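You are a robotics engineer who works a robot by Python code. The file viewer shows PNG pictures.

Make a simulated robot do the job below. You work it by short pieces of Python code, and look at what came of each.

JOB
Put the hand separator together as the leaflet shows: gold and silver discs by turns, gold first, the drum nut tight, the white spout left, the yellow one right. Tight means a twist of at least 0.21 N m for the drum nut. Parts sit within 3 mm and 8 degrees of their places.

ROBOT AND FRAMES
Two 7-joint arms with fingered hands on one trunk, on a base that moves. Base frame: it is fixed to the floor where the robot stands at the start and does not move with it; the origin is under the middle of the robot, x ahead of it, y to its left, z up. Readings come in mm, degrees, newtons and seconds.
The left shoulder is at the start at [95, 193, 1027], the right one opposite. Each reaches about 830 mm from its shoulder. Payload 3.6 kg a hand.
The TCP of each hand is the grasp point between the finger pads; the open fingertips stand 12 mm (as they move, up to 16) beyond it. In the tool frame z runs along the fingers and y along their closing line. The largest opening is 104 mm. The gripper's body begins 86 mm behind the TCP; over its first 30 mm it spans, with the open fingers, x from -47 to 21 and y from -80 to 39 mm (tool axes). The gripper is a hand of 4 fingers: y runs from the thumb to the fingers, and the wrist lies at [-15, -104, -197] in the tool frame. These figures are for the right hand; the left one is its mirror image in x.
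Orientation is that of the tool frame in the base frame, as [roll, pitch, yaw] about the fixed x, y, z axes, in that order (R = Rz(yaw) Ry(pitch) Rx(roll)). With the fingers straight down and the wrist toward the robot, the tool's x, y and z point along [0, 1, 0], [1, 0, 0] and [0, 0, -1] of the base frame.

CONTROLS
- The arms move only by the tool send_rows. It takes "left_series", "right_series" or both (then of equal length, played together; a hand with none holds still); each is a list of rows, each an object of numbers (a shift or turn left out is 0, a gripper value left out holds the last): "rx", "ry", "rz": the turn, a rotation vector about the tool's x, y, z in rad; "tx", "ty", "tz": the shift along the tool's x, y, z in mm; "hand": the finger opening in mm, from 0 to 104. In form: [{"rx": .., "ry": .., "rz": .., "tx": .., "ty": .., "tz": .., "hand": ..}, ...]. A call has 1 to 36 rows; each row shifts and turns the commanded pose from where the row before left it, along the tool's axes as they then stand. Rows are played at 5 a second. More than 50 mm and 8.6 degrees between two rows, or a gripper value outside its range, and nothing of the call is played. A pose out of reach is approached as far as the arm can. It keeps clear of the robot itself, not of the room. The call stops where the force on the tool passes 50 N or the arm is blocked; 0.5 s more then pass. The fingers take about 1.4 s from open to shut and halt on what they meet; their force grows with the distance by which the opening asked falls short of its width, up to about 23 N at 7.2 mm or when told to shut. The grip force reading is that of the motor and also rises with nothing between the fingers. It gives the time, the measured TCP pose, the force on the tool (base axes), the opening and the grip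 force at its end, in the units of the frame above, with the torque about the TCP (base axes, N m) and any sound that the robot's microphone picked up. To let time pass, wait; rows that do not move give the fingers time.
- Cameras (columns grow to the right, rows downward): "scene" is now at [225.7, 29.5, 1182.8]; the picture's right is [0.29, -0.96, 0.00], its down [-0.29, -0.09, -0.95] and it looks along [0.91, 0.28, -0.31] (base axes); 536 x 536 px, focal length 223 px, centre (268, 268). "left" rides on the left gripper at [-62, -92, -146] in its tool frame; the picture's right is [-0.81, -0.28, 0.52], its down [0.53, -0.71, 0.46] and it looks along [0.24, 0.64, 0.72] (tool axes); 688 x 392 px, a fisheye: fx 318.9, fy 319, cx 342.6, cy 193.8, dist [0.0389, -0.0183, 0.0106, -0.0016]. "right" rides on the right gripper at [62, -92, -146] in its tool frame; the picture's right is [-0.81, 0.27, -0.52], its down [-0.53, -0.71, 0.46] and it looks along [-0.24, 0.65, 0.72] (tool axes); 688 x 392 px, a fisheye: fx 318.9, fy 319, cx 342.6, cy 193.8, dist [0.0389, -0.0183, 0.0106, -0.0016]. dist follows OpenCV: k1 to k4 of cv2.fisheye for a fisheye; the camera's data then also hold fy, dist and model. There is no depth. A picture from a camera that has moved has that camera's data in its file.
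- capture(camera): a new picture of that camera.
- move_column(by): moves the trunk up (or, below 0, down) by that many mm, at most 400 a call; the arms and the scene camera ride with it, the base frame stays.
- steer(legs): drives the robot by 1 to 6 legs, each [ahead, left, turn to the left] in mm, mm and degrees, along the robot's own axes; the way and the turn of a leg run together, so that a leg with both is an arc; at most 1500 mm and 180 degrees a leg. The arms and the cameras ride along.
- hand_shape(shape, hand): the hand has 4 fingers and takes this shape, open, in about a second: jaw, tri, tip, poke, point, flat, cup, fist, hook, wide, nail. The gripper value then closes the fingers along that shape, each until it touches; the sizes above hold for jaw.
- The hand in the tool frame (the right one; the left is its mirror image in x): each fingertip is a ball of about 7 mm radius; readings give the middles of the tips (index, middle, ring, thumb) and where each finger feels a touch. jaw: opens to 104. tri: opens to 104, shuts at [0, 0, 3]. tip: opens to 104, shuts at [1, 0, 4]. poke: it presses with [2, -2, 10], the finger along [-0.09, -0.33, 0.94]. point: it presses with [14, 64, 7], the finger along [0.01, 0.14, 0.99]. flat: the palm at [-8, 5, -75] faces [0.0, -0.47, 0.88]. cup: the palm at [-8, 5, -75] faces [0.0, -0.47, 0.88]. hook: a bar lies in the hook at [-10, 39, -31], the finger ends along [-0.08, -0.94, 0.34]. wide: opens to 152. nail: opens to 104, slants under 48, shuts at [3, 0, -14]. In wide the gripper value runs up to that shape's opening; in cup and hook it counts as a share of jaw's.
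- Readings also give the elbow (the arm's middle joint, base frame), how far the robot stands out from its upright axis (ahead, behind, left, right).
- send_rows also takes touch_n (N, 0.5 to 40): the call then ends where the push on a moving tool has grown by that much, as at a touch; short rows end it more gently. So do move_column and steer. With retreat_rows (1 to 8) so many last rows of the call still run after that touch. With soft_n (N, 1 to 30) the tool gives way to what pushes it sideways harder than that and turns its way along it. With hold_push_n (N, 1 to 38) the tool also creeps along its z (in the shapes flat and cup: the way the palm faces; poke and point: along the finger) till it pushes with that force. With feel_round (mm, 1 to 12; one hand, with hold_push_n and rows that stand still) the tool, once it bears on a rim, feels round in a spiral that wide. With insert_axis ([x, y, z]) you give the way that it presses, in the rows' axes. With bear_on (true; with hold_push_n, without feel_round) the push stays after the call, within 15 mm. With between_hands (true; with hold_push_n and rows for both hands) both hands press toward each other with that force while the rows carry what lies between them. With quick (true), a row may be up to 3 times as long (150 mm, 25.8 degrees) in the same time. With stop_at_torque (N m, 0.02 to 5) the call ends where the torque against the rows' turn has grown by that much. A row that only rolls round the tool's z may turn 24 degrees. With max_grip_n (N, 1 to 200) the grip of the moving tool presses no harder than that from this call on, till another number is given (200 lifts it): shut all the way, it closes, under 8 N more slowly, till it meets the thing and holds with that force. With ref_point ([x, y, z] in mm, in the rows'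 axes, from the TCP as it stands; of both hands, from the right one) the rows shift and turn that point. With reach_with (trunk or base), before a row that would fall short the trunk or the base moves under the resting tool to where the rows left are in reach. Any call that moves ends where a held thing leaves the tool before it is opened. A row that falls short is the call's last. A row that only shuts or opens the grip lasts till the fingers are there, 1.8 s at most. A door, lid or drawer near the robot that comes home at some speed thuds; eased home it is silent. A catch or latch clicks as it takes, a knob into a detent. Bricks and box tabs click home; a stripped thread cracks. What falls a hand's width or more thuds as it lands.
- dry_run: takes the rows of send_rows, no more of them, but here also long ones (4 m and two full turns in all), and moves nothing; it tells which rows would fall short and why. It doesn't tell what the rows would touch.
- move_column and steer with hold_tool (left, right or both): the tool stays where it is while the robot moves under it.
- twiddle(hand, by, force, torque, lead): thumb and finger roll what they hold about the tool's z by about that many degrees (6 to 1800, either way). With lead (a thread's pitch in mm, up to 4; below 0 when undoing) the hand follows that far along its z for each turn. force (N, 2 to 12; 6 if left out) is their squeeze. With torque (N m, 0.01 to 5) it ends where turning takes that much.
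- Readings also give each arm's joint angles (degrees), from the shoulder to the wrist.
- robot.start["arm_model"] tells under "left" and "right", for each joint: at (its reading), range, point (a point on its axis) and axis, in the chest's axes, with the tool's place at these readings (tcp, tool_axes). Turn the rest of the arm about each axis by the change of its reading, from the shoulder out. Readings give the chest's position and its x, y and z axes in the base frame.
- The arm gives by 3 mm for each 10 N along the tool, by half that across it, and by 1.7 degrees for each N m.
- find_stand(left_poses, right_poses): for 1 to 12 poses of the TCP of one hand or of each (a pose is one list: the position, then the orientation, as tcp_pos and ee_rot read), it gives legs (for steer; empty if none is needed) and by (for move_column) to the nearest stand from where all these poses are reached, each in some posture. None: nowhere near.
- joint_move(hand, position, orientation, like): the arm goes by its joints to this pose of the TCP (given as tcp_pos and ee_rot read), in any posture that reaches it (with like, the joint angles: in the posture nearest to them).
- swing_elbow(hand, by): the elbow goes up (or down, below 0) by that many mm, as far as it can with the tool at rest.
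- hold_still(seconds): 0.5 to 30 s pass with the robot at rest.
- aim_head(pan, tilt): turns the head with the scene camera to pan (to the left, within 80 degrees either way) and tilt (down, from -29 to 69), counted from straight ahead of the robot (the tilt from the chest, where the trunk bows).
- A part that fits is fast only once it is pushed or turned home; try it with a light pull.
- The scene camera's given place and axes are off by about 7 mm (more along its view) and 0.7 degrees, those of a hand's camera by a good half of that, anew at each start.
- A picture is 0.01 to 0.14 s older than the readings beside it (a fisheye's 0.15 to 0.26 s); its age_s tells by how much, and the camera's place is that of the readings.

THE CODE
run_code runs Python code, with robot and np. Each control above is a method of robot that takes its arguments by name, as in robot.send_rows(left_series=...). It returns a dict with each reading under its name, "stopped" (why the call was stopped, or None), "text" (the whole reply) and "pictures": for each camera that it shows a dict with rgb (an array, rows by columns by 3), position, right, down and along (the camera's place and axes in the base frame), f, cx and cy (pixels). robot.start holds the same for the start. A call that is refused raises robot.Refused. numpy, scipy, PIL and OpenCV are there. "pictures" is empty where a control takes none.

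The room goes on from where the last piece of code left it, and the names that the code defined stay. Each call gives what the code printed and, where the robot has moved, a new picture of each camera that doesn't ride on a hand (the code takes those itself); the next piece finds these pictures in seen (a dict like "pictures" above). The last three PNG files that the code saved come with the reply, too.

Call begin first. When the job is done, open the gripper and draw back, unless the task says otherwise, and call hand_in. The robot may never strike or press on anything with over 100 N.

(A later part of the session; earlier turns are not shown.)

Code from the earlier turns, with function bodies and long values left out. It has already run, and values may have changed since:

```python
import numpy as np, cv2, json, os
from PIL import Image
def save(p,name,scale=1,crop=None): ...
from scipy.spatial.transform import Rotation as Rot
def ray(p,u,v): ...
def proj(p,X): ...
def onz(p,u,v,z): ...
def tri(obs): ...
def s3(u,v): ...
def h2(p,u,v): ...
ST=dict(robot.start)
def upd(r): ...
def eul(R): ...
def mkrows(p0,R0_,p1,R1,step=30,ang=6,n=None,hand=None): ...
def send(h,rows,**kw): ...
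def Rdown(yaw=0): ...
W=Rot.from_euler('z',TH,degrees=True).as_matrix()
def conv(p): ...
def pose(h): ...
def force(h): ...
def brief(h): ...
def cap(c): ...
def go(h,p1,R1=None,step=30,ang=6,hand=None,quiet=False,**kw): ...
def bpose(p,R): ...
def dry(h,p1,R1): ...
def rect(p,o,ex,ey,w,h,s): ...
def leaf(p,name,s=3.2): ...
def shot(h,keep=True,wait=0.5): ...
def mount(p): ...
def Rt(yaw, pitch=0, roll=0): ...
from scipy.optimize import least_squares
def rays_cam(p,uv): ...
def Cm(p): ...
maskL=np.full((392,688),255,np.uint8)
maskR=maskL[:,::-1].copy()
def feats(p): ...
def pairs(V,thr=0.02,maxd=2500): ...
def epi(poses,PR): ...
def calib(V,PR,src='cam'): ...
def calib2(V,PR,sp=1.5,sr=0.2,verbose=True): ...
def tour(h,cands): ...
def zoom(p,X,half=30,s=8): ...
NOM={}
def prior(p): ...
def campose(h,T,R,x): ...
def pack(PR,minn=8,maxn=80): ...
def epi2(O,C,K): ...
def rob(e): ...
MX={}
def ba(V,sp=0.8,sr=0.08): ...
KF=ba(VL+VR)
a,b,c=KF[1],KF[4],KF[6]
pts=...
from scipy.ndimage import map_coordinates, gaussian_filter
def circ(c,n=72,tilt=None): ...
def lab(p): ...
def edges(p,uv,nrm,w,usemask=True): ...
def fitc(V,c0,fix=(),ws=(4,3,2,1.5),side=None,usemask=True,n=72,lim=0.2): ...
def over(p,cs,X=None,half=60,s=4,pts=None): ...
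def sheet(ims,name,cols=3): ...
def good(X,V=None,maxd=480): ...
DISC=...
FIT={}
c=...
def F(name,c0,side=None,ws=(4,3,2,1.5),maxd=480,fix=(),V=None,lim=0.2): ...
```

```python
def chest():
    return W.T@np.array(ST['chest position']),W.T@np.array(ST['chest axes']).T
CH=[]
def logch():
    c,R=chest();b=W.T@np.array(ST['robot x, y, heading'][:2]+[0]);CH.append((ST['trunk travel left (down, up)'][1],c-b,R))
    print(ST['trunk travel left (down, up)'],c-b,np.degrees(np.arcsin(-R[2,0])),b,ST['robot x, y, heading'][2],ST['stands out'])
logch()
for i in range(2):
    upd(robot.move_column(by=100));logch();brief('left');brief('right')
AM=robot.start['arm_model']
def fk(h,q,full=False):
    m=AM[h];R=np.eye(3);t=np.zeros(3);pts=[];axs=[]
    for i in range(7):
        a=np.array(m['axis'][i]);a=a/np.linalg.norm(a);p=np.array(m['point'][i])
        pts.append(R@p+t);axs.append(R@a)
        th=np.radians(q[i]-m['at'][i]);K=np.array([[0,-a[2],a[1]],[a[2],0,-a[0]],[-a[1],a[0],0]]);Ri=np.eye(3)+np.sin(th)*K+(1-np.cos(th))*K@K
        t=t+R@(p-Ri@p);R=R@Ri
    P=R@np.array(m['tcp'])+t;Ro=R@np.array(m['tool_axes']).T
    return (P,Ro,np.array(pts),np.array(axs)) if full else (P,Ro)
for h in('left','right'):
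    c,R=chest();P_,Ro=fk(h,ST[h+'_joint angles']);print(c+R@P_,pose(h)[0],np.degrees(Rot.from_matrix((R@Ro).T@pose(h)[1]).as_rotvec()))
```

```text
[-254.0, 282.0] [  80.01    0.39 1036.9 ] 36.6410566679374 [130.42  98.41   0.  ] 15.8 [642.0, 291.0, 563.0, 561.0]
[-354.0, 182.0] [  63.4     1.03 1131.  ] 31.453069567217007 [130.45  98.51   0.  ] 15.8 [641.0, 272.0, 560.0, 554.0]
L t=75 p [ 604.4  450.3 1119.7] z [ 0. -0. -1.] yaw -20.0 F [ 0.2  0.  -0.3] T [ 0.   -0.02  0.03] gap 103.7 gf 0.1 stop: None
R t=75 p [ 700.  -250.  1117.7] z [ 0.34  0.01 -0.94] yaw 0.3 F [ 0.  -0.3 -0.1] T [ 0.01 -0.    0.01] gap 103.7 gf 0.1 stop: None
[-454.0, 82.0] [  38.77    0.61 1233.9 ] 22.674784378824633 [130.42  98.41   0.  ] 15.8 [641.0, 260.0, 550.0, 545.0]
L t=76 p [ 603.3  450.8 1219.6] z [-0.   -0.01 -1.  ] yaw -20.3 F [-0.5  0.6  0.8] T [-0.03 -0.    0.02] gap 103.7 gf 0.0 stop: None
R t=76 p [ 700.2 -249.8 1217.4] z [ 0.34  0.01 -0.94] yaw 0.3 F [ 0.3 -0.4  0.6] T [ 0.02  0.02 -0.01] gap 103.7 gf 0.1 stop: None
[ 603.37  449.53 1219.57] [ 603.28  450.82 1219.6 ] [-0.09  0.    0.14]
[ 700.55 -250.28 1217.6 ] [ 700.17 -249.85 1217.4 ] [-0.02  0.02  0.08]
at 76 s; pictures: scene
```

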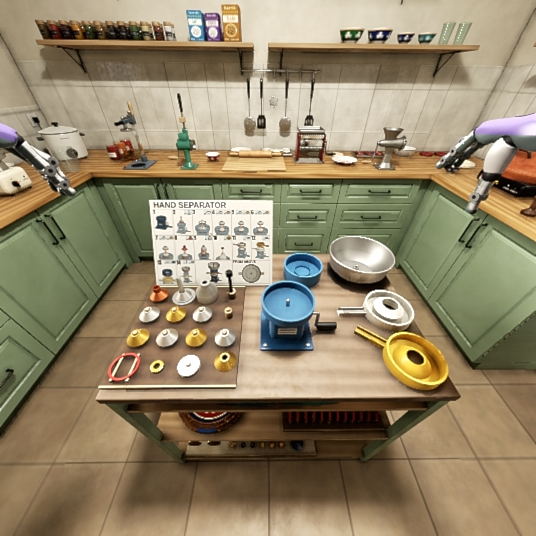

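```python
def ik(h,P,Rg,q0,c=None,Rc=None,it=60):
    if c is None: c,Rc=chest()
    Pt=Rc.T@(np.array(P,float)-c);Rt_=Rc.T@Rg;q=np.array(q0,float);rg=np.array(AM[h]['range'])
    for k in range(it):
        p,R,pts,ax=fk(h,q,True)
        e=np.concatenate([(Pt-p)/300,Rot.from_matrix(Rt_@R.T).as_rotvec()])
        J=np.vstack([np.cross(ax,p-pts).T/300,ax.T])
        m1=np.maximum(q-rg[:,0],0.5);m2=np.maximum(rg[:,1]-q,0.5)
        g=np.clip(60*(1/m1**1.5-1/m2**1.5),-3,3)*np.pi/180*3
        Ji=J.T@np.linalg.inv(J@J.T+1e-3*np.eye(6))
        dq=Ji@e+(np.eye(7)-Ji@J)@g*(1 if k<it-8 else 0)
        dq*=min(1,0.25/np.abs(dq).max())
        q=np.clip(q+np.degrees(dq),rg[:,0],rg[:,1])
    ok=np.linalg.norm(e)<0.005
    return q,(min((q-rg[:,0]).min(),(rg[:,1]-q).min()) if ok else -1),c+Rc@pts[3]
def stand(A_,L_,k): return np.array([A_,L_,0])+CH[k][1],CH[k][2]
print(ST['left_joint angles'],ST['right_joint angles'])
qL=[10,110,45,100,110,-50,20]
tg={'spin':[686,41,900],'spinHi':[686,41,1040],'top':[814,461,825],'base':[814,379,860],'ring':[567,461,795],'G0':[585,207,790],'G0hi':[585,207,1040]}
for A_,L_,k in[(130,98,2),(190,60,2),(190,0,2),(190,60,1),(190,0,1)]:
    print(A_,L_,k)
    for n,P_ in tg.items():
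        print('  ',n.ljust(7),[int(ik('left',P_,Rt(y),qL,*stand(A_,L_,k))[1]) for y in(-90,-70,-45,-20,0,20,45)])
```

```text
[12.1, 110.9, 28.9, 100.7, 113.6, -65.4, 1.3] [92.8, 65.9, -36.9, 104.1, -118.0, 75.3, -152.3]
130 98 2
   spin    [-1, -1, -1, -1, -1, -1, -1]
   spinHi  [-1, -1, -1, -1, -1, -1, -1]
   top     [-1, -1, -1, -1, -1, -1, -1]
   base    [-1, -1, -1, -1, -1, -1, -1]
   ring    [-1, -1, 54, 43, 37, 33, 10]
   G0      [-1, -1, -1, -1, -1, -1, -1]
   G0hi    [16, 18, 18, 13, 11, 5, -1]
190 60 2
   spin    [-1, -1, -1, -1, -1, -1, -1]
   spinHi  [-1, -1, -1, -1, -1, -1, -1]
   top     [-1, -1, -1, -1, 0, 2, 0]
   base    [-1, -1, -1, 4, 8, 7, 0]
   ring    [36, 49, 50, 39, 32, 27, 26]
   G0      [-1, 6, 4, 0, -1, -1, -1]
   G0hi    [24, 16, 6, 0, -1, 0, 3]
190 0 2
   spin    [-1, 0, 0, -1, -1, -1, -1]
   spinHi  [4, 7, 8, 4, -1, -1, -1]
   top     [-1, -1, -1, -1, -1, 0, -1]
   base    [-1, -1, -1, -1, 8, 8, 5]
   ring    [29, 40, 51, 50, 42, 36, 33]
   G0      [0, 1, 6, 7, 3, -1, -1]
   G0hi    [28, 20, 10, 1, -1, -1, 2]
190 60 1
   spin    [-1, 0, 0, -1, -1, -1, -1]
   spinHi  [-1, 0, 0, -1, -1, -1, -1]
   top     [-1, -1, 9, 20, 23, 20, 16]
   base    [-1, 10, 19, 22, 20, 17, 12]
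   ring    [29, 43, 34, 23, 16, 11, 9]
   G0      [23, 17, 9, 3, 1, 3, -1]
   G0hi    [24, 16, 7, 1, -1, 1, 4]
190 0 1
   spin    [7, 9, 9, 5, -1, -1, -1]
   spinHi  [6, 9, 9, 6, 0, -1, -1]
   top     [-1, -1, -1, 14, 24, 22, 18]
   base    [-1, 5, 15, 25, 23, 21, 16]
   ring    [23, 37, 42, 35, 26, 20, 16]
   G0      [28, 21, 12, 4, 1, 1, 5]
   G0hi    [26, 20, 10, 2, -1, -1, 3]
at 76 s; pictures: none, as the robot has not moved
```

```python
rs=np.random.RandomState(1)
def multi(h,P,R,st=(None,None),n=24):
    rg=np.array(AM[h]['range']);out=[]
    for i in range(n):
        q,m,e=ik(h,P,R,rg[:,0]+(rg[:,1]-rg[:,0])*(0.15+0.7*rs.rand(7)),*st,it=80)
        if m>=0 and not any(np.abs(q-o[0]).max()<30 for o in out): out.append((q,m,e))
    return sorted(out,key=lambda o:-o[1])
for n in('spin','top','G0'):
    for y in(-45,0):
        print(n,y)
        for q,m,e in multi('left',tg[n],Rt(y),stand(170,60,1))[:4]: print('    ',q.round(0),int(m),e.round(0))
```

```text
spin -45
     [ 94.  28. -61. 110.  55. -78.  26.] 33 [ 515.  376. 1001.]
     [ 137.   31. -113.  110.   70.  -42.   47.] 33 [ 530.  385. 1185.]
     [ 117.   34.  -89.  110. -116.   59. -142.] 30 [ 529.  399. 1100.]
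     [  67.   -3.  -21.  110. -156.  107.  172.] 0 [455. 223. 883.]
spin 0
     [110.  22. -82. 112.  44. -96.  85.] 19 [ 548.  342. 1063.]
     [  72.    0.  -39.  112.    2. -115.   40.] 0 [471. 233. 897.]
top -45
     [ 93.  43. -35.  39.  83. -75. -63.] 36 [ 477.  450. 1025.]
     [ 93.  43. -37.  39. -95.  74. 117.] 36 [ 477.  452. 1027.]
     [102.  48. -67.  39. -71.  66. 116.] 36 [ 475.  465. 1055.]
     [119.  14. 115.  39. 109.  80.  76.] 32 [ 550.  351. 1097.]
top 0
     [105.  61. -83.  73.  74. -45.  18.] 64 [ 426.  510. 1073.]
     [ 86.  57. -52.  73.  63. -55.  13.] 60 [ 421.  500. 1025.]
     [ 70.  38.  -9.  73.  40. -73.  -3.] 41 [433. 441. 946.]
     [ 73.  17.  22.  73.  14. -84. -25.] 31 [470. 352. 917.]
G0 -45
     [103.  69. -99. 131.  48. -42.  32.] 12 [ 387.  533. 1073.]
     [ 71.  67. -63. 131.  51. -51.  21.] 12 [ 360.  529. 1018.]
     [-40. 121.  37. 131.  33. -28.  59.] 12 [ 431.  509. 1156.]
     [ 36.  39. -14. 131.  48. -80.  -5.] 12 [302. 443. 876.]
G0 0
     [ 29.  14. -14. 139.   1. -98.  20.] 4 [270. 320. 815.]
     [ 42.  40. -34. 139.  13. -94.  51.] 4 [325. 442. 881.]
     [-48. 133.  44. 139.  24. -70. 114.] 4 [ 481.  467. 1142.]
     [  73.   57.  -71.  139. -159.   86. -103.] 4 [393. 498. 983.]
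at 76 s; pictures: none, as the robot has not moved
```

```python
qL=[95,40,-65,100,58,-65,20]
for q,m,e in multi('right',[686,-100,900],Rt(20),stand(170,60,1))[:4]: print('    ',q.round(0),int(m),e.round(0))
qR=[95,40,65,100,-58,-65,-20]
for A_,L_,k in[(130,98,1),(130,30,1),(160,30,1),(170,30,2),(130,-20,1)]:
    print(A_,L_,k)
    for n,P_ in tg.items():
        print('  ',n.ljust(7),[int(ik('left',P_,Rt(y),qL,*stand(A_,L_,k))[1]) for y in(-110,-90,-70,-45,-20,0,20,45)])
```

```text
[ 113.   59.  -84.  121. -121.   64. -133.] 22 [ 428. -387. 1096.]
     [ 75.  46. -37. 121.  50. -86.  30.] 22 [ 421. -346.  971.]
     [-31. 127.  52. 121.  62. -44.  60.] 20 [ 435. -370. 1200.]
     [  60.    5.   -1.  121. -161.  113.  172.] 0 [ 424. -162.  863.]
130 98 1
   spin    [31, 40, 44, 43, 31, 22, 18, 16]
   spinHi  [22, 31, 36, 34, 27, 22, 18, 14]
   top     [-1, -1, -1, 11, 51, 58, 50, 36]
   base    [-1, -1, -1, 47, 54, 50, 40, 26]
   ring    [25, 39, 45, 37, 27, 20, 16, 16]
   G0      [40, 38, 29, 20, 14, 13, 13, 13]
   G0hi    [22, 29, 28, 19, 13, 12, 14, 11]
130 30 1
   spin    [29, 39, 46, 41, 33, 23, 18, 17]
   spinHi  [20, 29, 34, 34, 27, 22, 18, 15]
   top     [-1, -1, -1, -1, 31, 49, 56, 43]
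   base    [-1, -1, -1, 30, 54, 54, 45, 31]
   ring    [18, 31, 39, 38, 38, 30, 24, 22]
   G0      [37, 40, 32, 22, 14, 12, 12, 11]
   G0hi    [18, 25, 30, 20, 13, 10, 11, 10]
160 30 1
   spin    [31, 41, 43, 34, 29, 21, 18, 17]
   spinHi  [23, 30, 35, 33, 26, 21, 18, 14]
   top     [-1, -1, -1, -1, 49, 61, 54, 40]
   base    [-1, -1, -1, 45, 55, 53, 43, 28]
   ring    [21, 36, 34, 34, 33, 25, 20, 17]
   G0      [39, 33, 25, 16, 9, 6, 7, 10]
   G0hi    [19, 26, 24, 14, 7, 4, 5, 8]
170 30 2
   spin    [38, 49, 52, 42, 37, 27, 16, 14]
   spinHi  [29, 39, 45, 37, 31, 22, 20, 18]
   top     [-1, -1, -1, -1, -1, 41, 49, 48]
   base    [-1, -1, -1, 23, 53, 63, 58, 42]
   ring    [26, 39, 38, 32, 47, 40, 34, 32]
   G0      [46, 49, 41, 31, 25, 22, 23, 12]
   G0hi    [27, 31, 22, 12, 4, 1, 2, 8]
130 -20 1
   spin    [27, 37, 45, 39, 33, 24, 18, 17]
   spinHi  [19, 27, 33, 34, 27, 22, 18, 15]
   top     [-1, -1, -1, -1, -1, 33, 45, 46]
   base    [-1, -1, -1, -1, 45, 56, 49, 36]
   ring    [13, 23, 39, 31, 46, 39, 32, 29]
   G0      [34, 44, 35, 25, 16, 13, 12, 12]
   G0hi    [15, 22, 30, 23, 15, 11, 10, 9]
at 76 s; pictures: none, as the robot has not moved
```

```python
qR=list(qL)
def jm(h,P,R,like):
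    b=bpose(P,R); r=upd(robot.joint_move(hand=h,position=b[:3],orientation=b[3:],like=[float(x) for x in like])); brief(h); print(ST[h+'_joint angles'],(W.T@ST[h+'_elbow']).round(0))
q,m,e=ik('left',[620,400,1180],Rt(-20),qL);print(q,m,e)
jm('left',[620,400,1180],Rt(-20),q)
q,m,e=ik('right',[620,-200,1180],Rt(20),qR);print(q,m,e)
jm('right',[620,-200,1180],Rt(20),q)
```

```text
[103.89  71.38 -50.12 107.64  86.7  -85.32  15.51] 29.6764599776467 [ 316.1   578.33 1226.2 ]
L t=80 p [ 620.3  401.2 1180.7] z [ 0. -0. -1.] yaw -20.0 F [-1.1 -0.4  0.2] T [-0.03 -0.    0.02] gap 103.7 gf 0.0 stop: None
[98.7, 69.9, -44.5, 107.5, 85.1, -86.9, 15.2] [ 318.  576. 1220.]
[104.27  69.09 -51.53 106.56  86.1  -84.88  15.14] 30.119915647075246 [ 313.86 -377.21 1228.27]
R t=86 p [ 620.7 -198.4 1180.3] z [ 0.01  0.01 -1.  ] yaw 20.0 F [-0.8  0.1  0.3] T [0.02 0.02 0.02] gap 103.8 gf 0.0 stop: None
[101.8, 67.9, -47.0, 106.7, 85.1, -86.8, 15.3] [ 321. -376. 1215.]
at 86 s; pictures: scene
```

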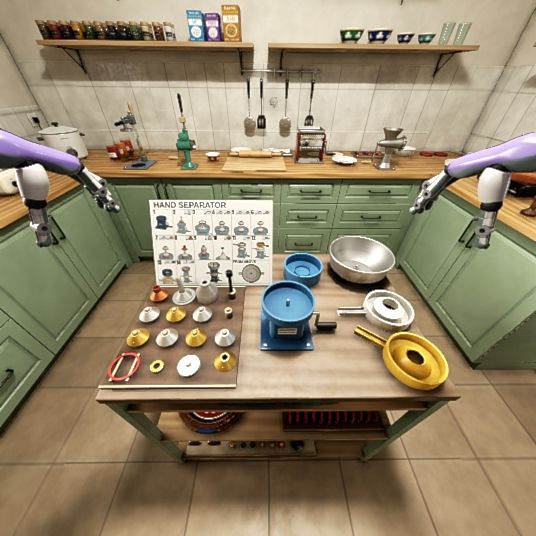

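```python
upd(robot.move_column(by=-100));logch()
bf=cv2.BFMatcher()
def localize(p,keys=None,sp=0.8,sr=0.08,verbose=False):
    h=p['hand'];T,R=prior(p);o,C=campose(h,T,R,MX[h])
    k1,d1=feats(p);keys=keys or KF
    sc=[np.linalg.norm(k['position']-o)/300+np.arccos(np.clip(k['along']@C[:,2],-1,1)) for k in keys]
    ks=[keys[i] for i in np.argsort(sc)[:12]]
    A=[];B=[];O=[]
    for k in ks:
        k2,d2=feats(k)
        if np.linalg.norm(k['position']-o)<15: continue
        m=np.array([(a.queryIdx,a.trainIdx) for a,b in bf.knnMatch(d1,d2,k=2) if a.distance<0.72*b.distance])
        if len(m)<5: continue
        A.append(rays_cam(p,k1[m[:,0]]));B.append(rays_cam(k,k2[m[:,1]])@Cm(k).T);O.append(np.tile(k['position'],(len(m),1)))
    def tool(y): return T+y[:3],Rot.from_rotvec(np.radians(y[3:])).as_matrix()@R
    y=np.zeros(6);n=0;med=-1;sd=np.zeros(6)
    if A:
        A,B,O=np.vstack(A),np.vstack(B),np.vstack(O)
        def e(y):
            o,C=campose(h,*tool(y),MX[h]);w1=A@C.T;b=O-o;b/=np.linalg.norm(b,axis=1)[:,None]
            n1=np.cross(b,w1);n2=np.cross(b,B);return (n1*B).sum(1)/np.sqrt((n1**2).sum(1)+(n2**2).sum(1))*319
        ok=np.abs(e(y))<6;A,B,O=A[ok],B[ok],O[ok];n=ok.sum()
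        for sg in(1.0,0.3):
            s=least_squares(lambda y:np.concatenate([rob(e(y)/sg),y[:3]/sp,y[3:]/sr]),y);y=s.x
        med=np.median(np.abs(e(y)));sd=np.sqrt(np.diag(np.linalg.inv(s.jac.T@s.jac)))
    T2,R2=tool(y);o,C=campose(h,T2,R2,MX[h])
    q=dict(p);q.update(position=o,right=C[:,0],down=C[:,1],along=C[:,2],tcp=T2,R=R2,dy=y,n=n,med=med,sd=sd)
    if verbose: print('loc',T2.round(2),'z',R2[:,2].round(3),'corr',y.round(2),'n',n,'med %.2f'%med,'sd',sd[:3].round(2))
    return q
def look(h,wait=0.5,verbose=True,**kw): return localize(shot(h,False,wait),verbose=verbose,**kw)
CMD={}
def sync(h,q=None):
    CMD[h]=(q['tcp'].copy(),q['R'].copy()) if q else pose(h)
def mv(h,p1,R1=None,step=30,ang=6,hand=None,quiet=False,extra=0,**kw):
    p0,R0_=CMD[h];p1=np.array(p1,float)
    if R1 is None: R1=R0_
    rows=mkrows(p0,R0_,p1,R1,step,ang,hand=hand)+[{}]*extra
    r=send(h,rows,**kw)
    CMD[h]=(p1,R1)
    if r['stopped'] or 'short' in r['text'] or np.linalg.norm(pose(h)[0]-p1)>6: sync(h);quiet=False;print('resync')
    if not quiet: brief(h)
    return r
sync('left');sync('right')
mv('left',[690,300,1030],Rt(-20));q=look('left');sync('left',q)
for P_,y in [([686,41,1010],-30),([686,41,970],-30),([686,41,970],-60),([650,297,900],-20),([686,41,970],-30)]:
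    if P_[1]!=CMD['left'][0][1].round(): mv('left',[CMD['left'][0][0],CMD['left'][0][1],1010],quiet=True);mv('left',P_[:2]+[1010],Rt(y),quiet=True)
    mv('left',P_,Rt(y));q=look('left');print('   err',q['tcp']-P_,np.degrees(Rot.from_matrix(q['R']@Rt(y).T).as_rotvec()))
save(q,'a.png',2)
```

```text
[-354.0, 182.0] [  62.19    0.46 1131.2 ] 31.426207662956344 [130.42  98.41   0.  ] 15.8 [571.0, 273.0, 548.0, 542.0]
L t=89 p [ 691.8  300.6 1027.8] z [-0.    0.01 -1.  ] yaw -20.0 F [ 0.2 -0.7  0.3] T [ 0.    0.   -0.01] gap 103.7 gf 0.0 stop: None
    ["left joints allow a turn about the tool's z of: [110.0, -160.0]"]
loc [ 692.12  300.01 1027.86] z [ 0.    0.01 -1.  ] corr [-0.36  0.02 -0.33  0.08 -0.03  0.08] n 2336 med 0.13 sd [0.06 0.08 0.07]
L t=93 p [ 687.9   44.7 1012. ] z [ 0. -0. -1.] yaw -30.1 F [ 0.   0.7 -0.2] T [-0.01  0.   -0.03] gap 103.7 gf 0.0 stop: None
    ["left joints allow a turn about the tool's z of: [100.0, -120.0]", 'left_mean force: [-0.03, 0.09, -0.02]']
loc [ 686.76   43.66 1011.68] z [-0. -0. -1.] corr [-0.61 -0.23  0.09  0.08  0.03  0.08] n 468 med 0.23 sd [0.2  0.5  0.26]
   err [0.76 2.66 1.68] [-0.04  0.03 -0.08]
L t=94 p [687.9  41.7 971.4] z [-0.  0. -1.] yaw -30.1 F [-0.8 -0.1  0.2] T [-0.01  0.   -0.01] gap 103.7 gf 0.0 stop: None
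    ["left joints allow a turn about the tool's z of: [110.0, -120.0]"]
loc [686.96  42.76 971.58] z [-0. -0. -1.] corr [-1.07  0.63  0.32  0.01 -0.01  0.08] n 436 med 0.23 sd [0.17 0.34 0.25]
   err [0.96 1.76 1.58] [-0.06  0.03 -0.04]
L t=96 p [684.6  42.7 973. ] z [-0.  0. -1.] yaw -60.2 F [-0.3 -0.9  0.1] T [0.01 0.03 0.02] gap 103.7 gf 0.0 stop: None
    ["left joints allow a turn about the tool's z of: [80.0, -150.0]"]
loc [684.33  43.07 971.56] z [-0. -0. -1.] corr [-0.25  0.37 -0.43 -0.07  0.06 -0.04] n 437 med 0.21 sd [0.2  0.23 0.31]
   err [-1.67  2.07  1.56] [-0.07  0.02 -0.05]
L t=101 p [647.2 301.4 900.2] z [-0. -0. -1.] yaw -20.3 F [-0.2  0.7 -0.6] T [-0.01  0.01  0.01] gap 103.7 gf 0.0 stop: None
    ["left joints allow a turn about the tool's z of: [200.0, -150.0]"]
loc [646.54 301.51 900.59] z [-0. -0. -1.] corr [ 0.08  0.1  -0.31  0.01 -0.07  0.04] n 2360 med 0.10 sd [0.06 0.09 0.08]
   err [-3.46  4.51  0.59] [-0.24  0.09 -0.22]
L t=106 p [684.3  40.3 969.1] z [ 0.  0. -1.] yaw -29.8 F [ 0.3 -0.1 -0.9] T [-0.01 -0.03  0.  ] gap 103.7 gf 0.2 stop: None
    ["left joints allow a turn about the tool's z of: [110.0, -120.0]"]
loc [684.43  42.03 969.55] z [ 0.  0. -1.] corr [ 0.09  1.17  0.14  0.05 -0.01  0.07] n 457 med 0.24 sd [0.15 0.35 0.33]
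   err [-1.57  1.03 -0.45] [ 0.08 -0.17  0.22]
at 106 s; pictures: scene, a.png
```

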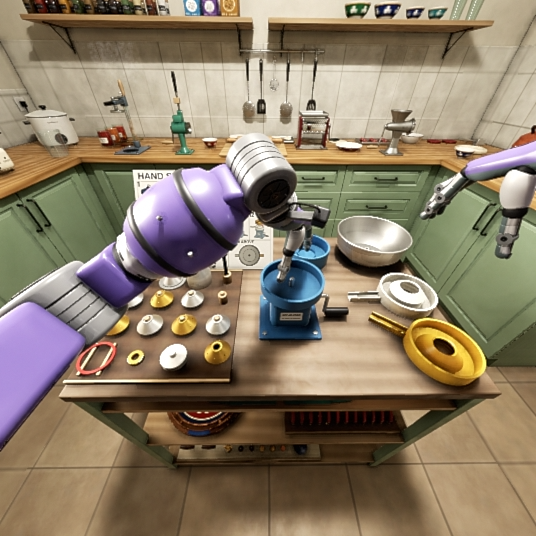

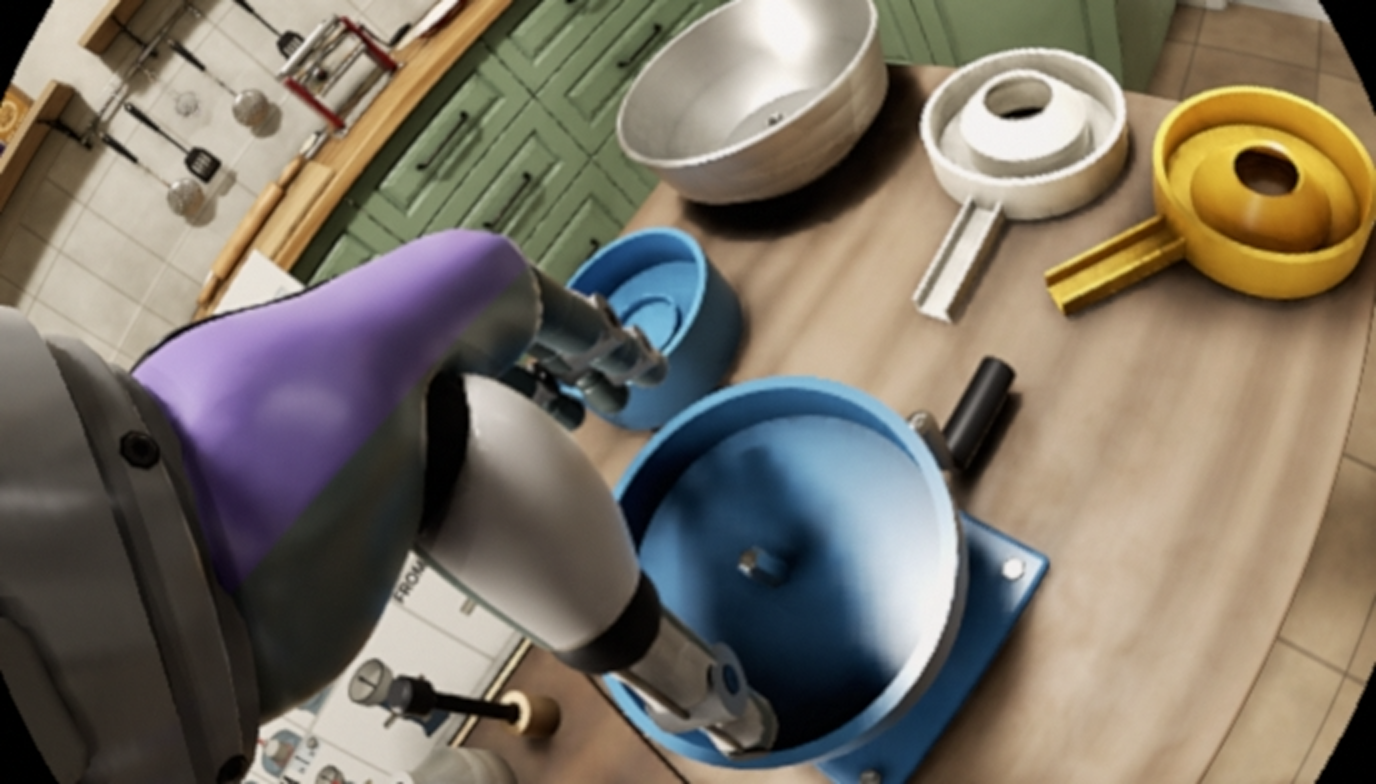

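```python
KF.append(q)
def rel(h,d,dR=None,**kw):
    p,R=pose(h);CMD[h]=(p,R)
    return mv(h,p+np.array(d,float),R if dR is None else dR@R,**kw)
def to(h,P,R=None,q=None,**kw):
    sync(h,q);return mv(h,P,R,**kw)
rel('left',[0,0,60],quiet=True);to('left',[680,170,1040],Rt(0))
Rr=Rt(40,25);Pr=np.array([700,-90,1010.])
o,C=campose('right',Pr,Rr,MX['right']);pp=dict(KF[-2]);pp.update(position=o,right=C[:,0],down=C[:,1],along=C[:,2]);print(o,proj(pp,[[680,170,1040],[680,170,1120],[620,170,1040],[740,170,1040]]))
print(dry('right',Pr,Rr))
```

```text
L t=108 p [ 676.2  169.2 1042.4] z [ 0.   -0.01 -1.  ] yaw -0.3 F [-0.2 -0.   1.6] T [-0.   -0.01  0.01] gap 103.7 gf 0.0 stop: None
    ["left joints allow a turn about the tool's z of: [150.0, -130.0]"]
[ 546.27 -135.89 1100.57] [[190.08  15.36]
 [233.88 -56.56]
 [134.72  -5.03]
 [236.86  34.54]]
['every row is in reach', 'right fingertips at the last pose, as now bent (base frame): [[722.0, 159.0, 1031.0], [737.0, 151.0, 1031.0], [750.0, 141.0, 1035.0], [668.0, 67.0, 983.0]]']
at 108 s; pictures: scene
```

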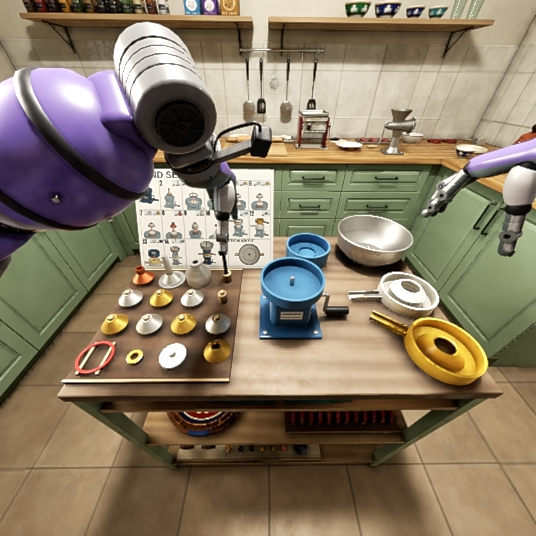

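```python
Rr=Rt(55,45);Pr=np.array([735,-30,1060.])
o,C=campose('right',Pr,Rr,MX['right']);pp.update(position=o,right=C[:,0],down=C[:,1],along=C[:,2]);print(o,proj(pp,[[680,170,1040],[680,170,1120],[620,170,1040],[740,170,1040]]))
d=dry('right',Pr,Rr);print(d)
if d[0].startswith('every'):
    to('right',Pr,Rr)
    def grip(h,g,n=1,**kw):
        r=upd(robot.send_rows(**{h+'_series':[{'hand':float(g)}]*n},**kw));return r
    ims=[]
    for shp in('jaw','tri','nail'):
        upd(robot.hand_shape(shape=shp,hand='left'))
        for g in(58,14):
            grip('left',g,2);p=shot('right',False);print(shp,g,ST['left_finger_gap'],ST['left_fingertips'])
            ims.append(zoom(p,[680,170,1075],85,3))
    sheet(ims,'a.png',3);save(p,'b.png',2)
```

```text
[ 585.71 -132.21 1094.75] [[173.16 130.14]
 [219.25  58.58]
 [118.61 100.92]
 [221.61 155.58]]
['every row is in reach', 'right fingertips at the last pose, as now bent (base frame): [[722.0, 222.0, 1098.0], [738.0, 218.0, 1098.0], [754.0, 210.0, 1101.0], [701.0, 140.0, 1016.0]]']
R t=111 p [ 734.   -30.8 1059.6] z [ 0.41  0.58 -0.71] yaw 55.1 F [ 0.1 -0.3 -0.9] T [-0.02 -0.02 -0.05] gap 103.8 gf 0.2 stop: None
    ["right joints allow a turn about the tool's z of: [180.0, -150.0]"]
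jaw 58 58.0 [[-6.4, 36.5, 4.5], [10.7, 36.9, 4.2], [26.8, 37.4, -0.2], [-0.1, -36.3, 3.6]]
jaw 14 14.6 [[-6.6, 14.1, 3.8], [10.5, 14.7, 3.8], [27.6, 15.4, 0.1], [0.3, -15.2, 3.1]]
tri 58 58.0 [[-8.2, 35.5, 4.0], [9.4, 36.3, 4.1], [25.2, -6.9, -55.1], [0.1, -36.7, 2.6]]
tri 14 15.7 [[-9.1, 14.3, 4.4], [8.7, 13.6, 4.4], [25.2, -6.9, -55.1], [-0.1, -14.9, 3.5]]
nail 58 58.0 [[0.3, 36.6, -6.4], [9.1, -2.7, -46.6], [25.2, -6.9, -55.1], [0.3, -37.0, -6.6]]
nail 14 13.9 [[-3.3, 13.6, -14.2], [9.1, -3.7, -46.9], [25.2, -6.9, -55.1], [-3.3, -15.1, -14.3]]
at 127 s; pictures: scene, a.png, b.png
```

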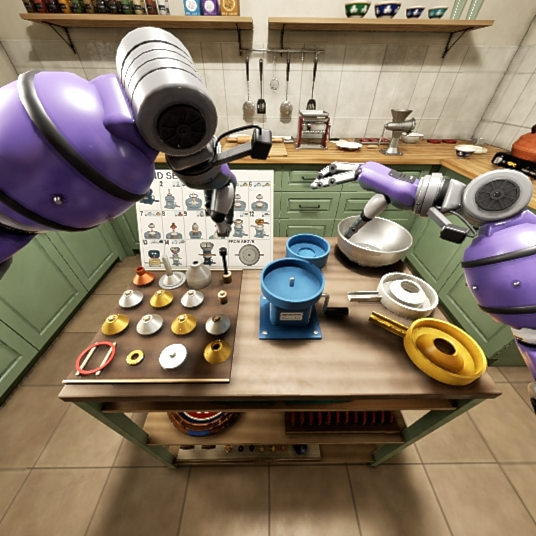

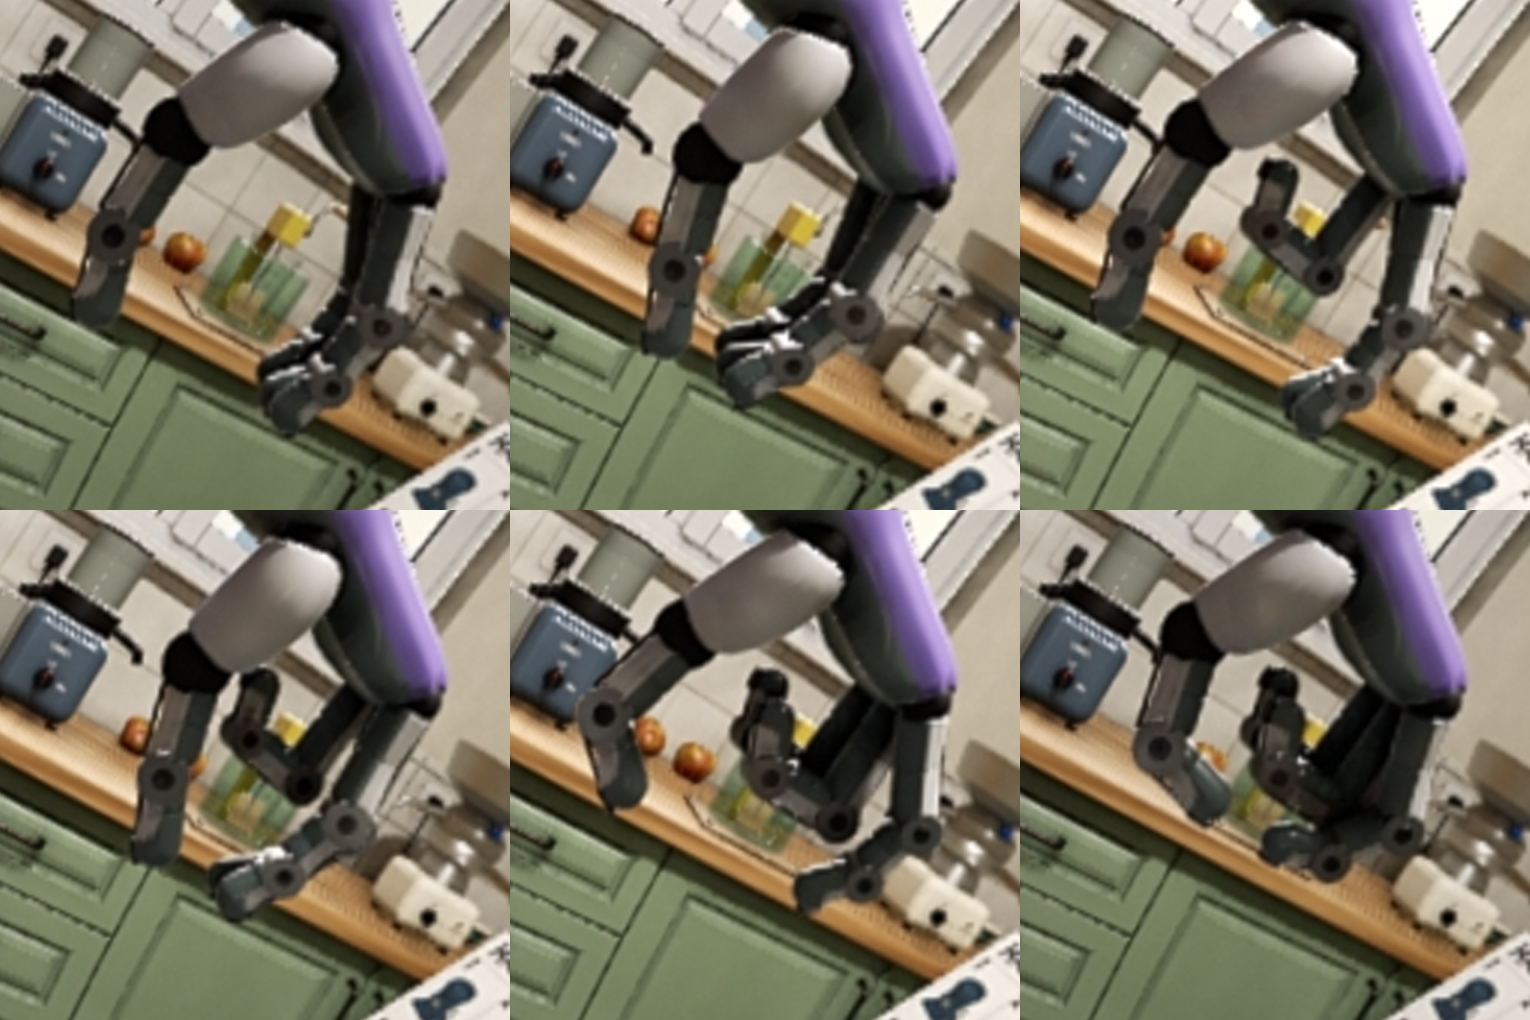

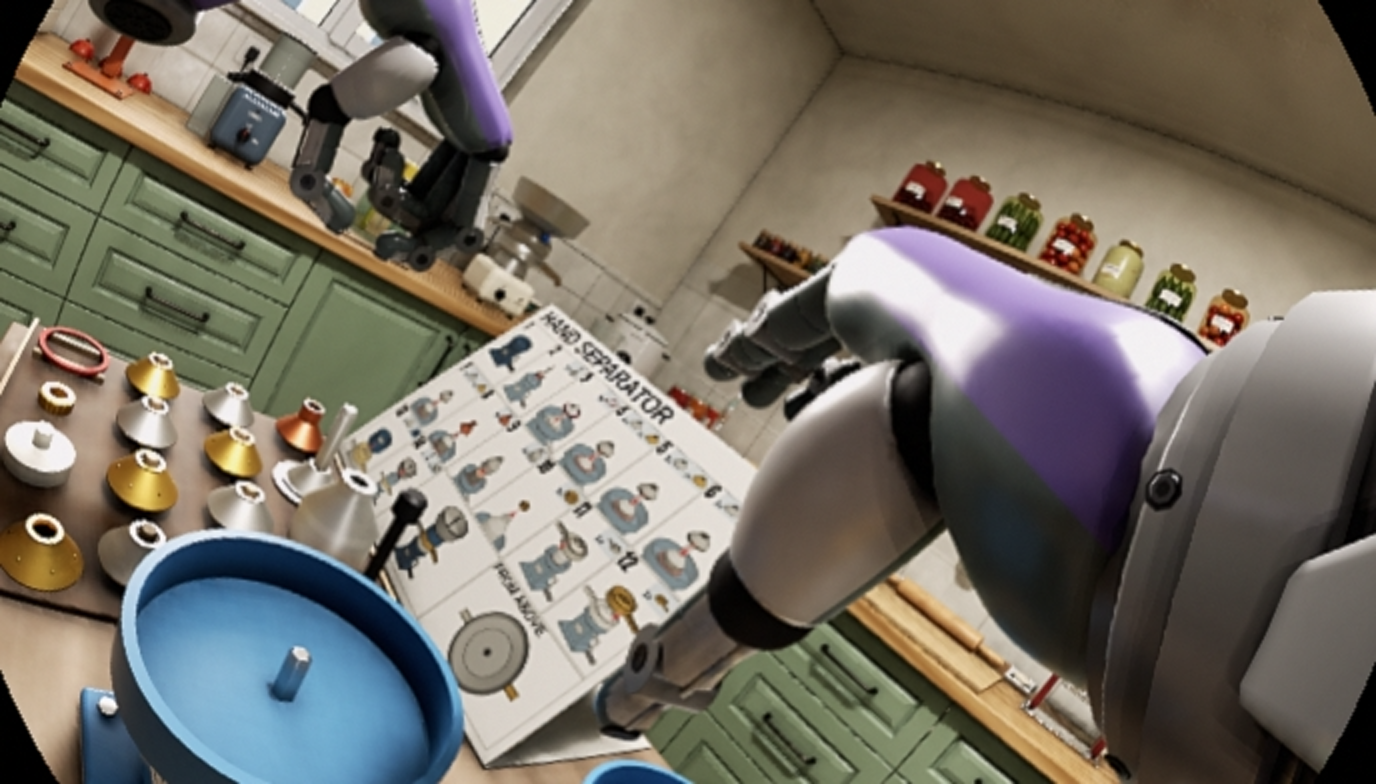

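```python
upd(robot.hand_shape(shape='tri',hand='left'))
ims=[]
for g in(58,72):
    grip('left',g,2);pr=look('right');ql=look('left')
    T,R=ql['tcp'],ql['R']
    im=rect(pr,T+R@np.array([-5,-80,-130.]),R[:,1],R[:,2],160,160,4.5).copy()
    for y in range(-80,81,20): cv2.line(im,(int((y+80)*4.5),0),(int((y+80)*4.5),720),(255,255,0) if y==0 else (0,255,255),1)
    for z in range(-120,30,20): cv2.line(im,(0,int((z+130)*4.5)),(720,int((z+130)*4.5)),(255,255,0) if z==0 else (0,255,255),1);cv2.putText(im,str(z),(2,int((z+130)*4.5)),0,0.5,(255,255,255),1)
    for t in ql['tips']: cv2.circle(im,(int((t[1]+80)*4.5),int((t[2]+130)*4.5)),31,(255,0,0),1)
    ims.append(im)
sheet(ims,'a.png',2)
```

```text
loc [ 732.57  -30.78 1059.19] z [ 0.41  0.57 -0.71] corr [-1.53  0.09  1.1  -0.07  0.04 -0.18] n 1299 med 0.13 sd [0.19 0.15 0.1 ]
loc [ 675.99  169.09 1042.01] z [ 0. -0. -1.] corr [-0.35  0.27 -0.02 -0.04 -0.05  0.1 ] n 1368 med 0.12 sd [0.11 0.13 0.12]
loc [ 732.65  -30.8  1058.82] z [ 0.41  0.57 -0.71] corr [-1.39 -0.01  0.76 -0.07 -0.03 -0.22] n 1275 med 0.14 sd [0.2  0.15 0.11]
loc [ 676.    169.08 1042.03] z [ 0.   -0.01 -1.  ] corr [-0.34  0.25 -0.   -0.05 -0.05  0.1 ] n 1353 med 0.13 sd [0.11 0.13 0.12]
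at 132 s; pictures: scene, a.png
```

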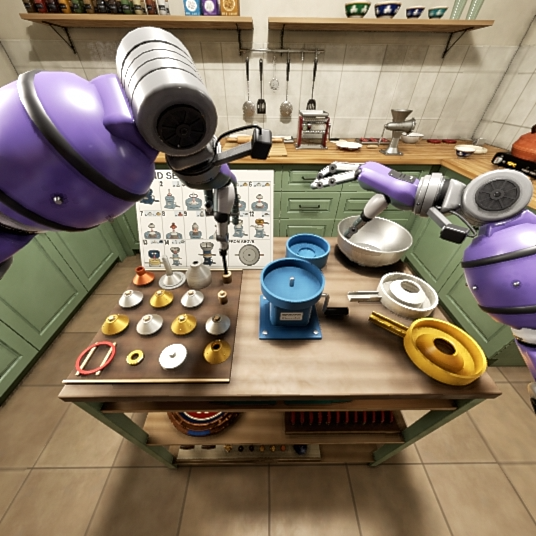

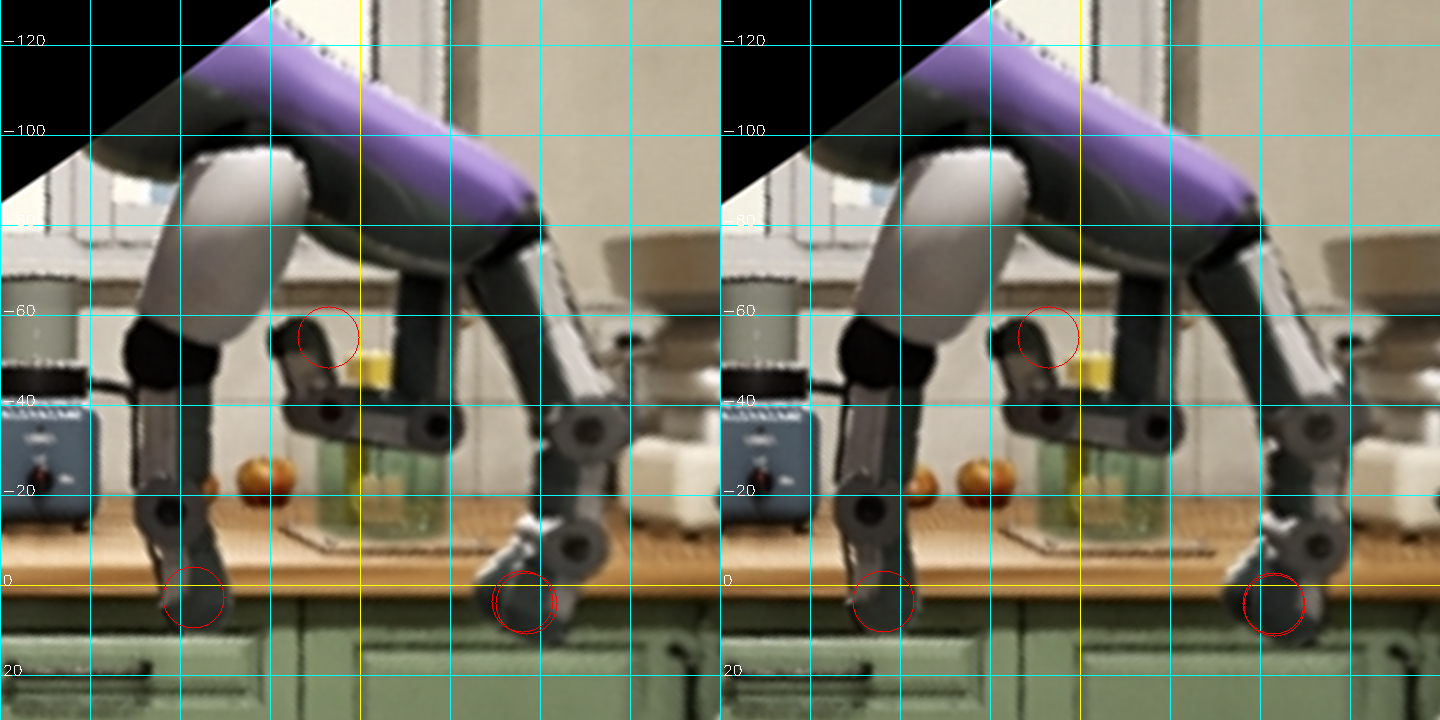

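```python
def viewpose(h,o,R):
    t,M=NOM[h];return np.array(o,float)-R@(t+MX[h][:3])
def predict(h,P,R,X):
    o,C=campose(h,np.array(P,float),R,MX[h]);pp=dict(KF[-2]);pp.update(position=o,right=C[:,0],down=C[:,1],along=C[:,2]);return proj(pp,X)
ROBS=Rt(15,20);POBS=viewpose('right',[560,-130,1085],ROBS);print(POBS,predict('right',POBS,ROBS,[[686,41,900],[686,41,990],[686,41,1050]]),dry('right',POBS,ROBS)[0])
to('right',POBS,ROBS)
pr=look('right');KF.append(pr);save(pr,'a.png',2)
def servo(h,P,R,tol=0.6,n=3,**kw):
    for i in range(n+1):
        q=look(h,verbose=False);e=np.array(P,float)-q['tcp'];a=np.degrees(np.linalg.norm(Rot.from_matrix(R@q['R'].T).as_rotvec()))
        if (np.linalg.norm(e[:2])<tol and abs(e[2])<2*tol and a<0.6) or i==n: break
        to(h,P,R,q=q,quiet=True,**kw)
    print('servo',h,q['tcp'].round(2),'err',e.round(2),'ang %.2f'%a,'n',q['n'],'sd',q['sd'][:3].round(2),'it',i);return q
to('left',[813.7,379,960],Rt(-20),hand=44)
q=servo('left',[813.7,379,905],Rt(-20));save(q,'b.png',2);print(ST['left_joint angles'],ST['left_fingertips'])
```

```text
[ 710.55 -155.57  981.94] [[ 82.8  153.19]
 [106.78  48.02]
 [140.8  -40.82]] every row is in reach
R t=134 p [ 709.4 -154.9  981.3] z [ 0.33  0.09 -0.94] yaw 14.8 F [-0.3  0.2 -0.1] T [ 0.03  0.02 -0.01] gap 103.8 gf 0.0 stop: None
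    ["right joints allow a turn about the tool's z of: [70.0, -190.0]"]
loc [ 709.3  -155.01  982.03] z [ 0.33  0.09 -0.94] corr [-0.3  -0.26  1.12 -0.02  0.   -0.06] n 1754 med 0.13 sd [0.11 0.12 0.14]
L t=137 p [814.2 381.3 958.6] z [ 0. -0. -1.] yaw -19.7 F [ 0.3 -0.3 -0.2] T [-0.03  0.02  0.03] gap 43.4 gf 0.0 stop: None
    ["left joints allow a turn about the tool's z of: [40.0, -110.0]"]
servo left [813.91 378.53 905.42] err [-0.21  0.47 -0.42] ang 0.11 n 1179 sd [0.08 0.06 0.07] it 2
[102.3, 45.8, -58.8, 69.4, 72.1, -63.8, -1.2] [[-7.9, 28.9, 4.0], [9.5, 28.7, 4.6], [25.2, -6.9, -55.1], [0.1, -30.8, 3.3]]
at 140 s; pictures: scene, a.png, b.png
```

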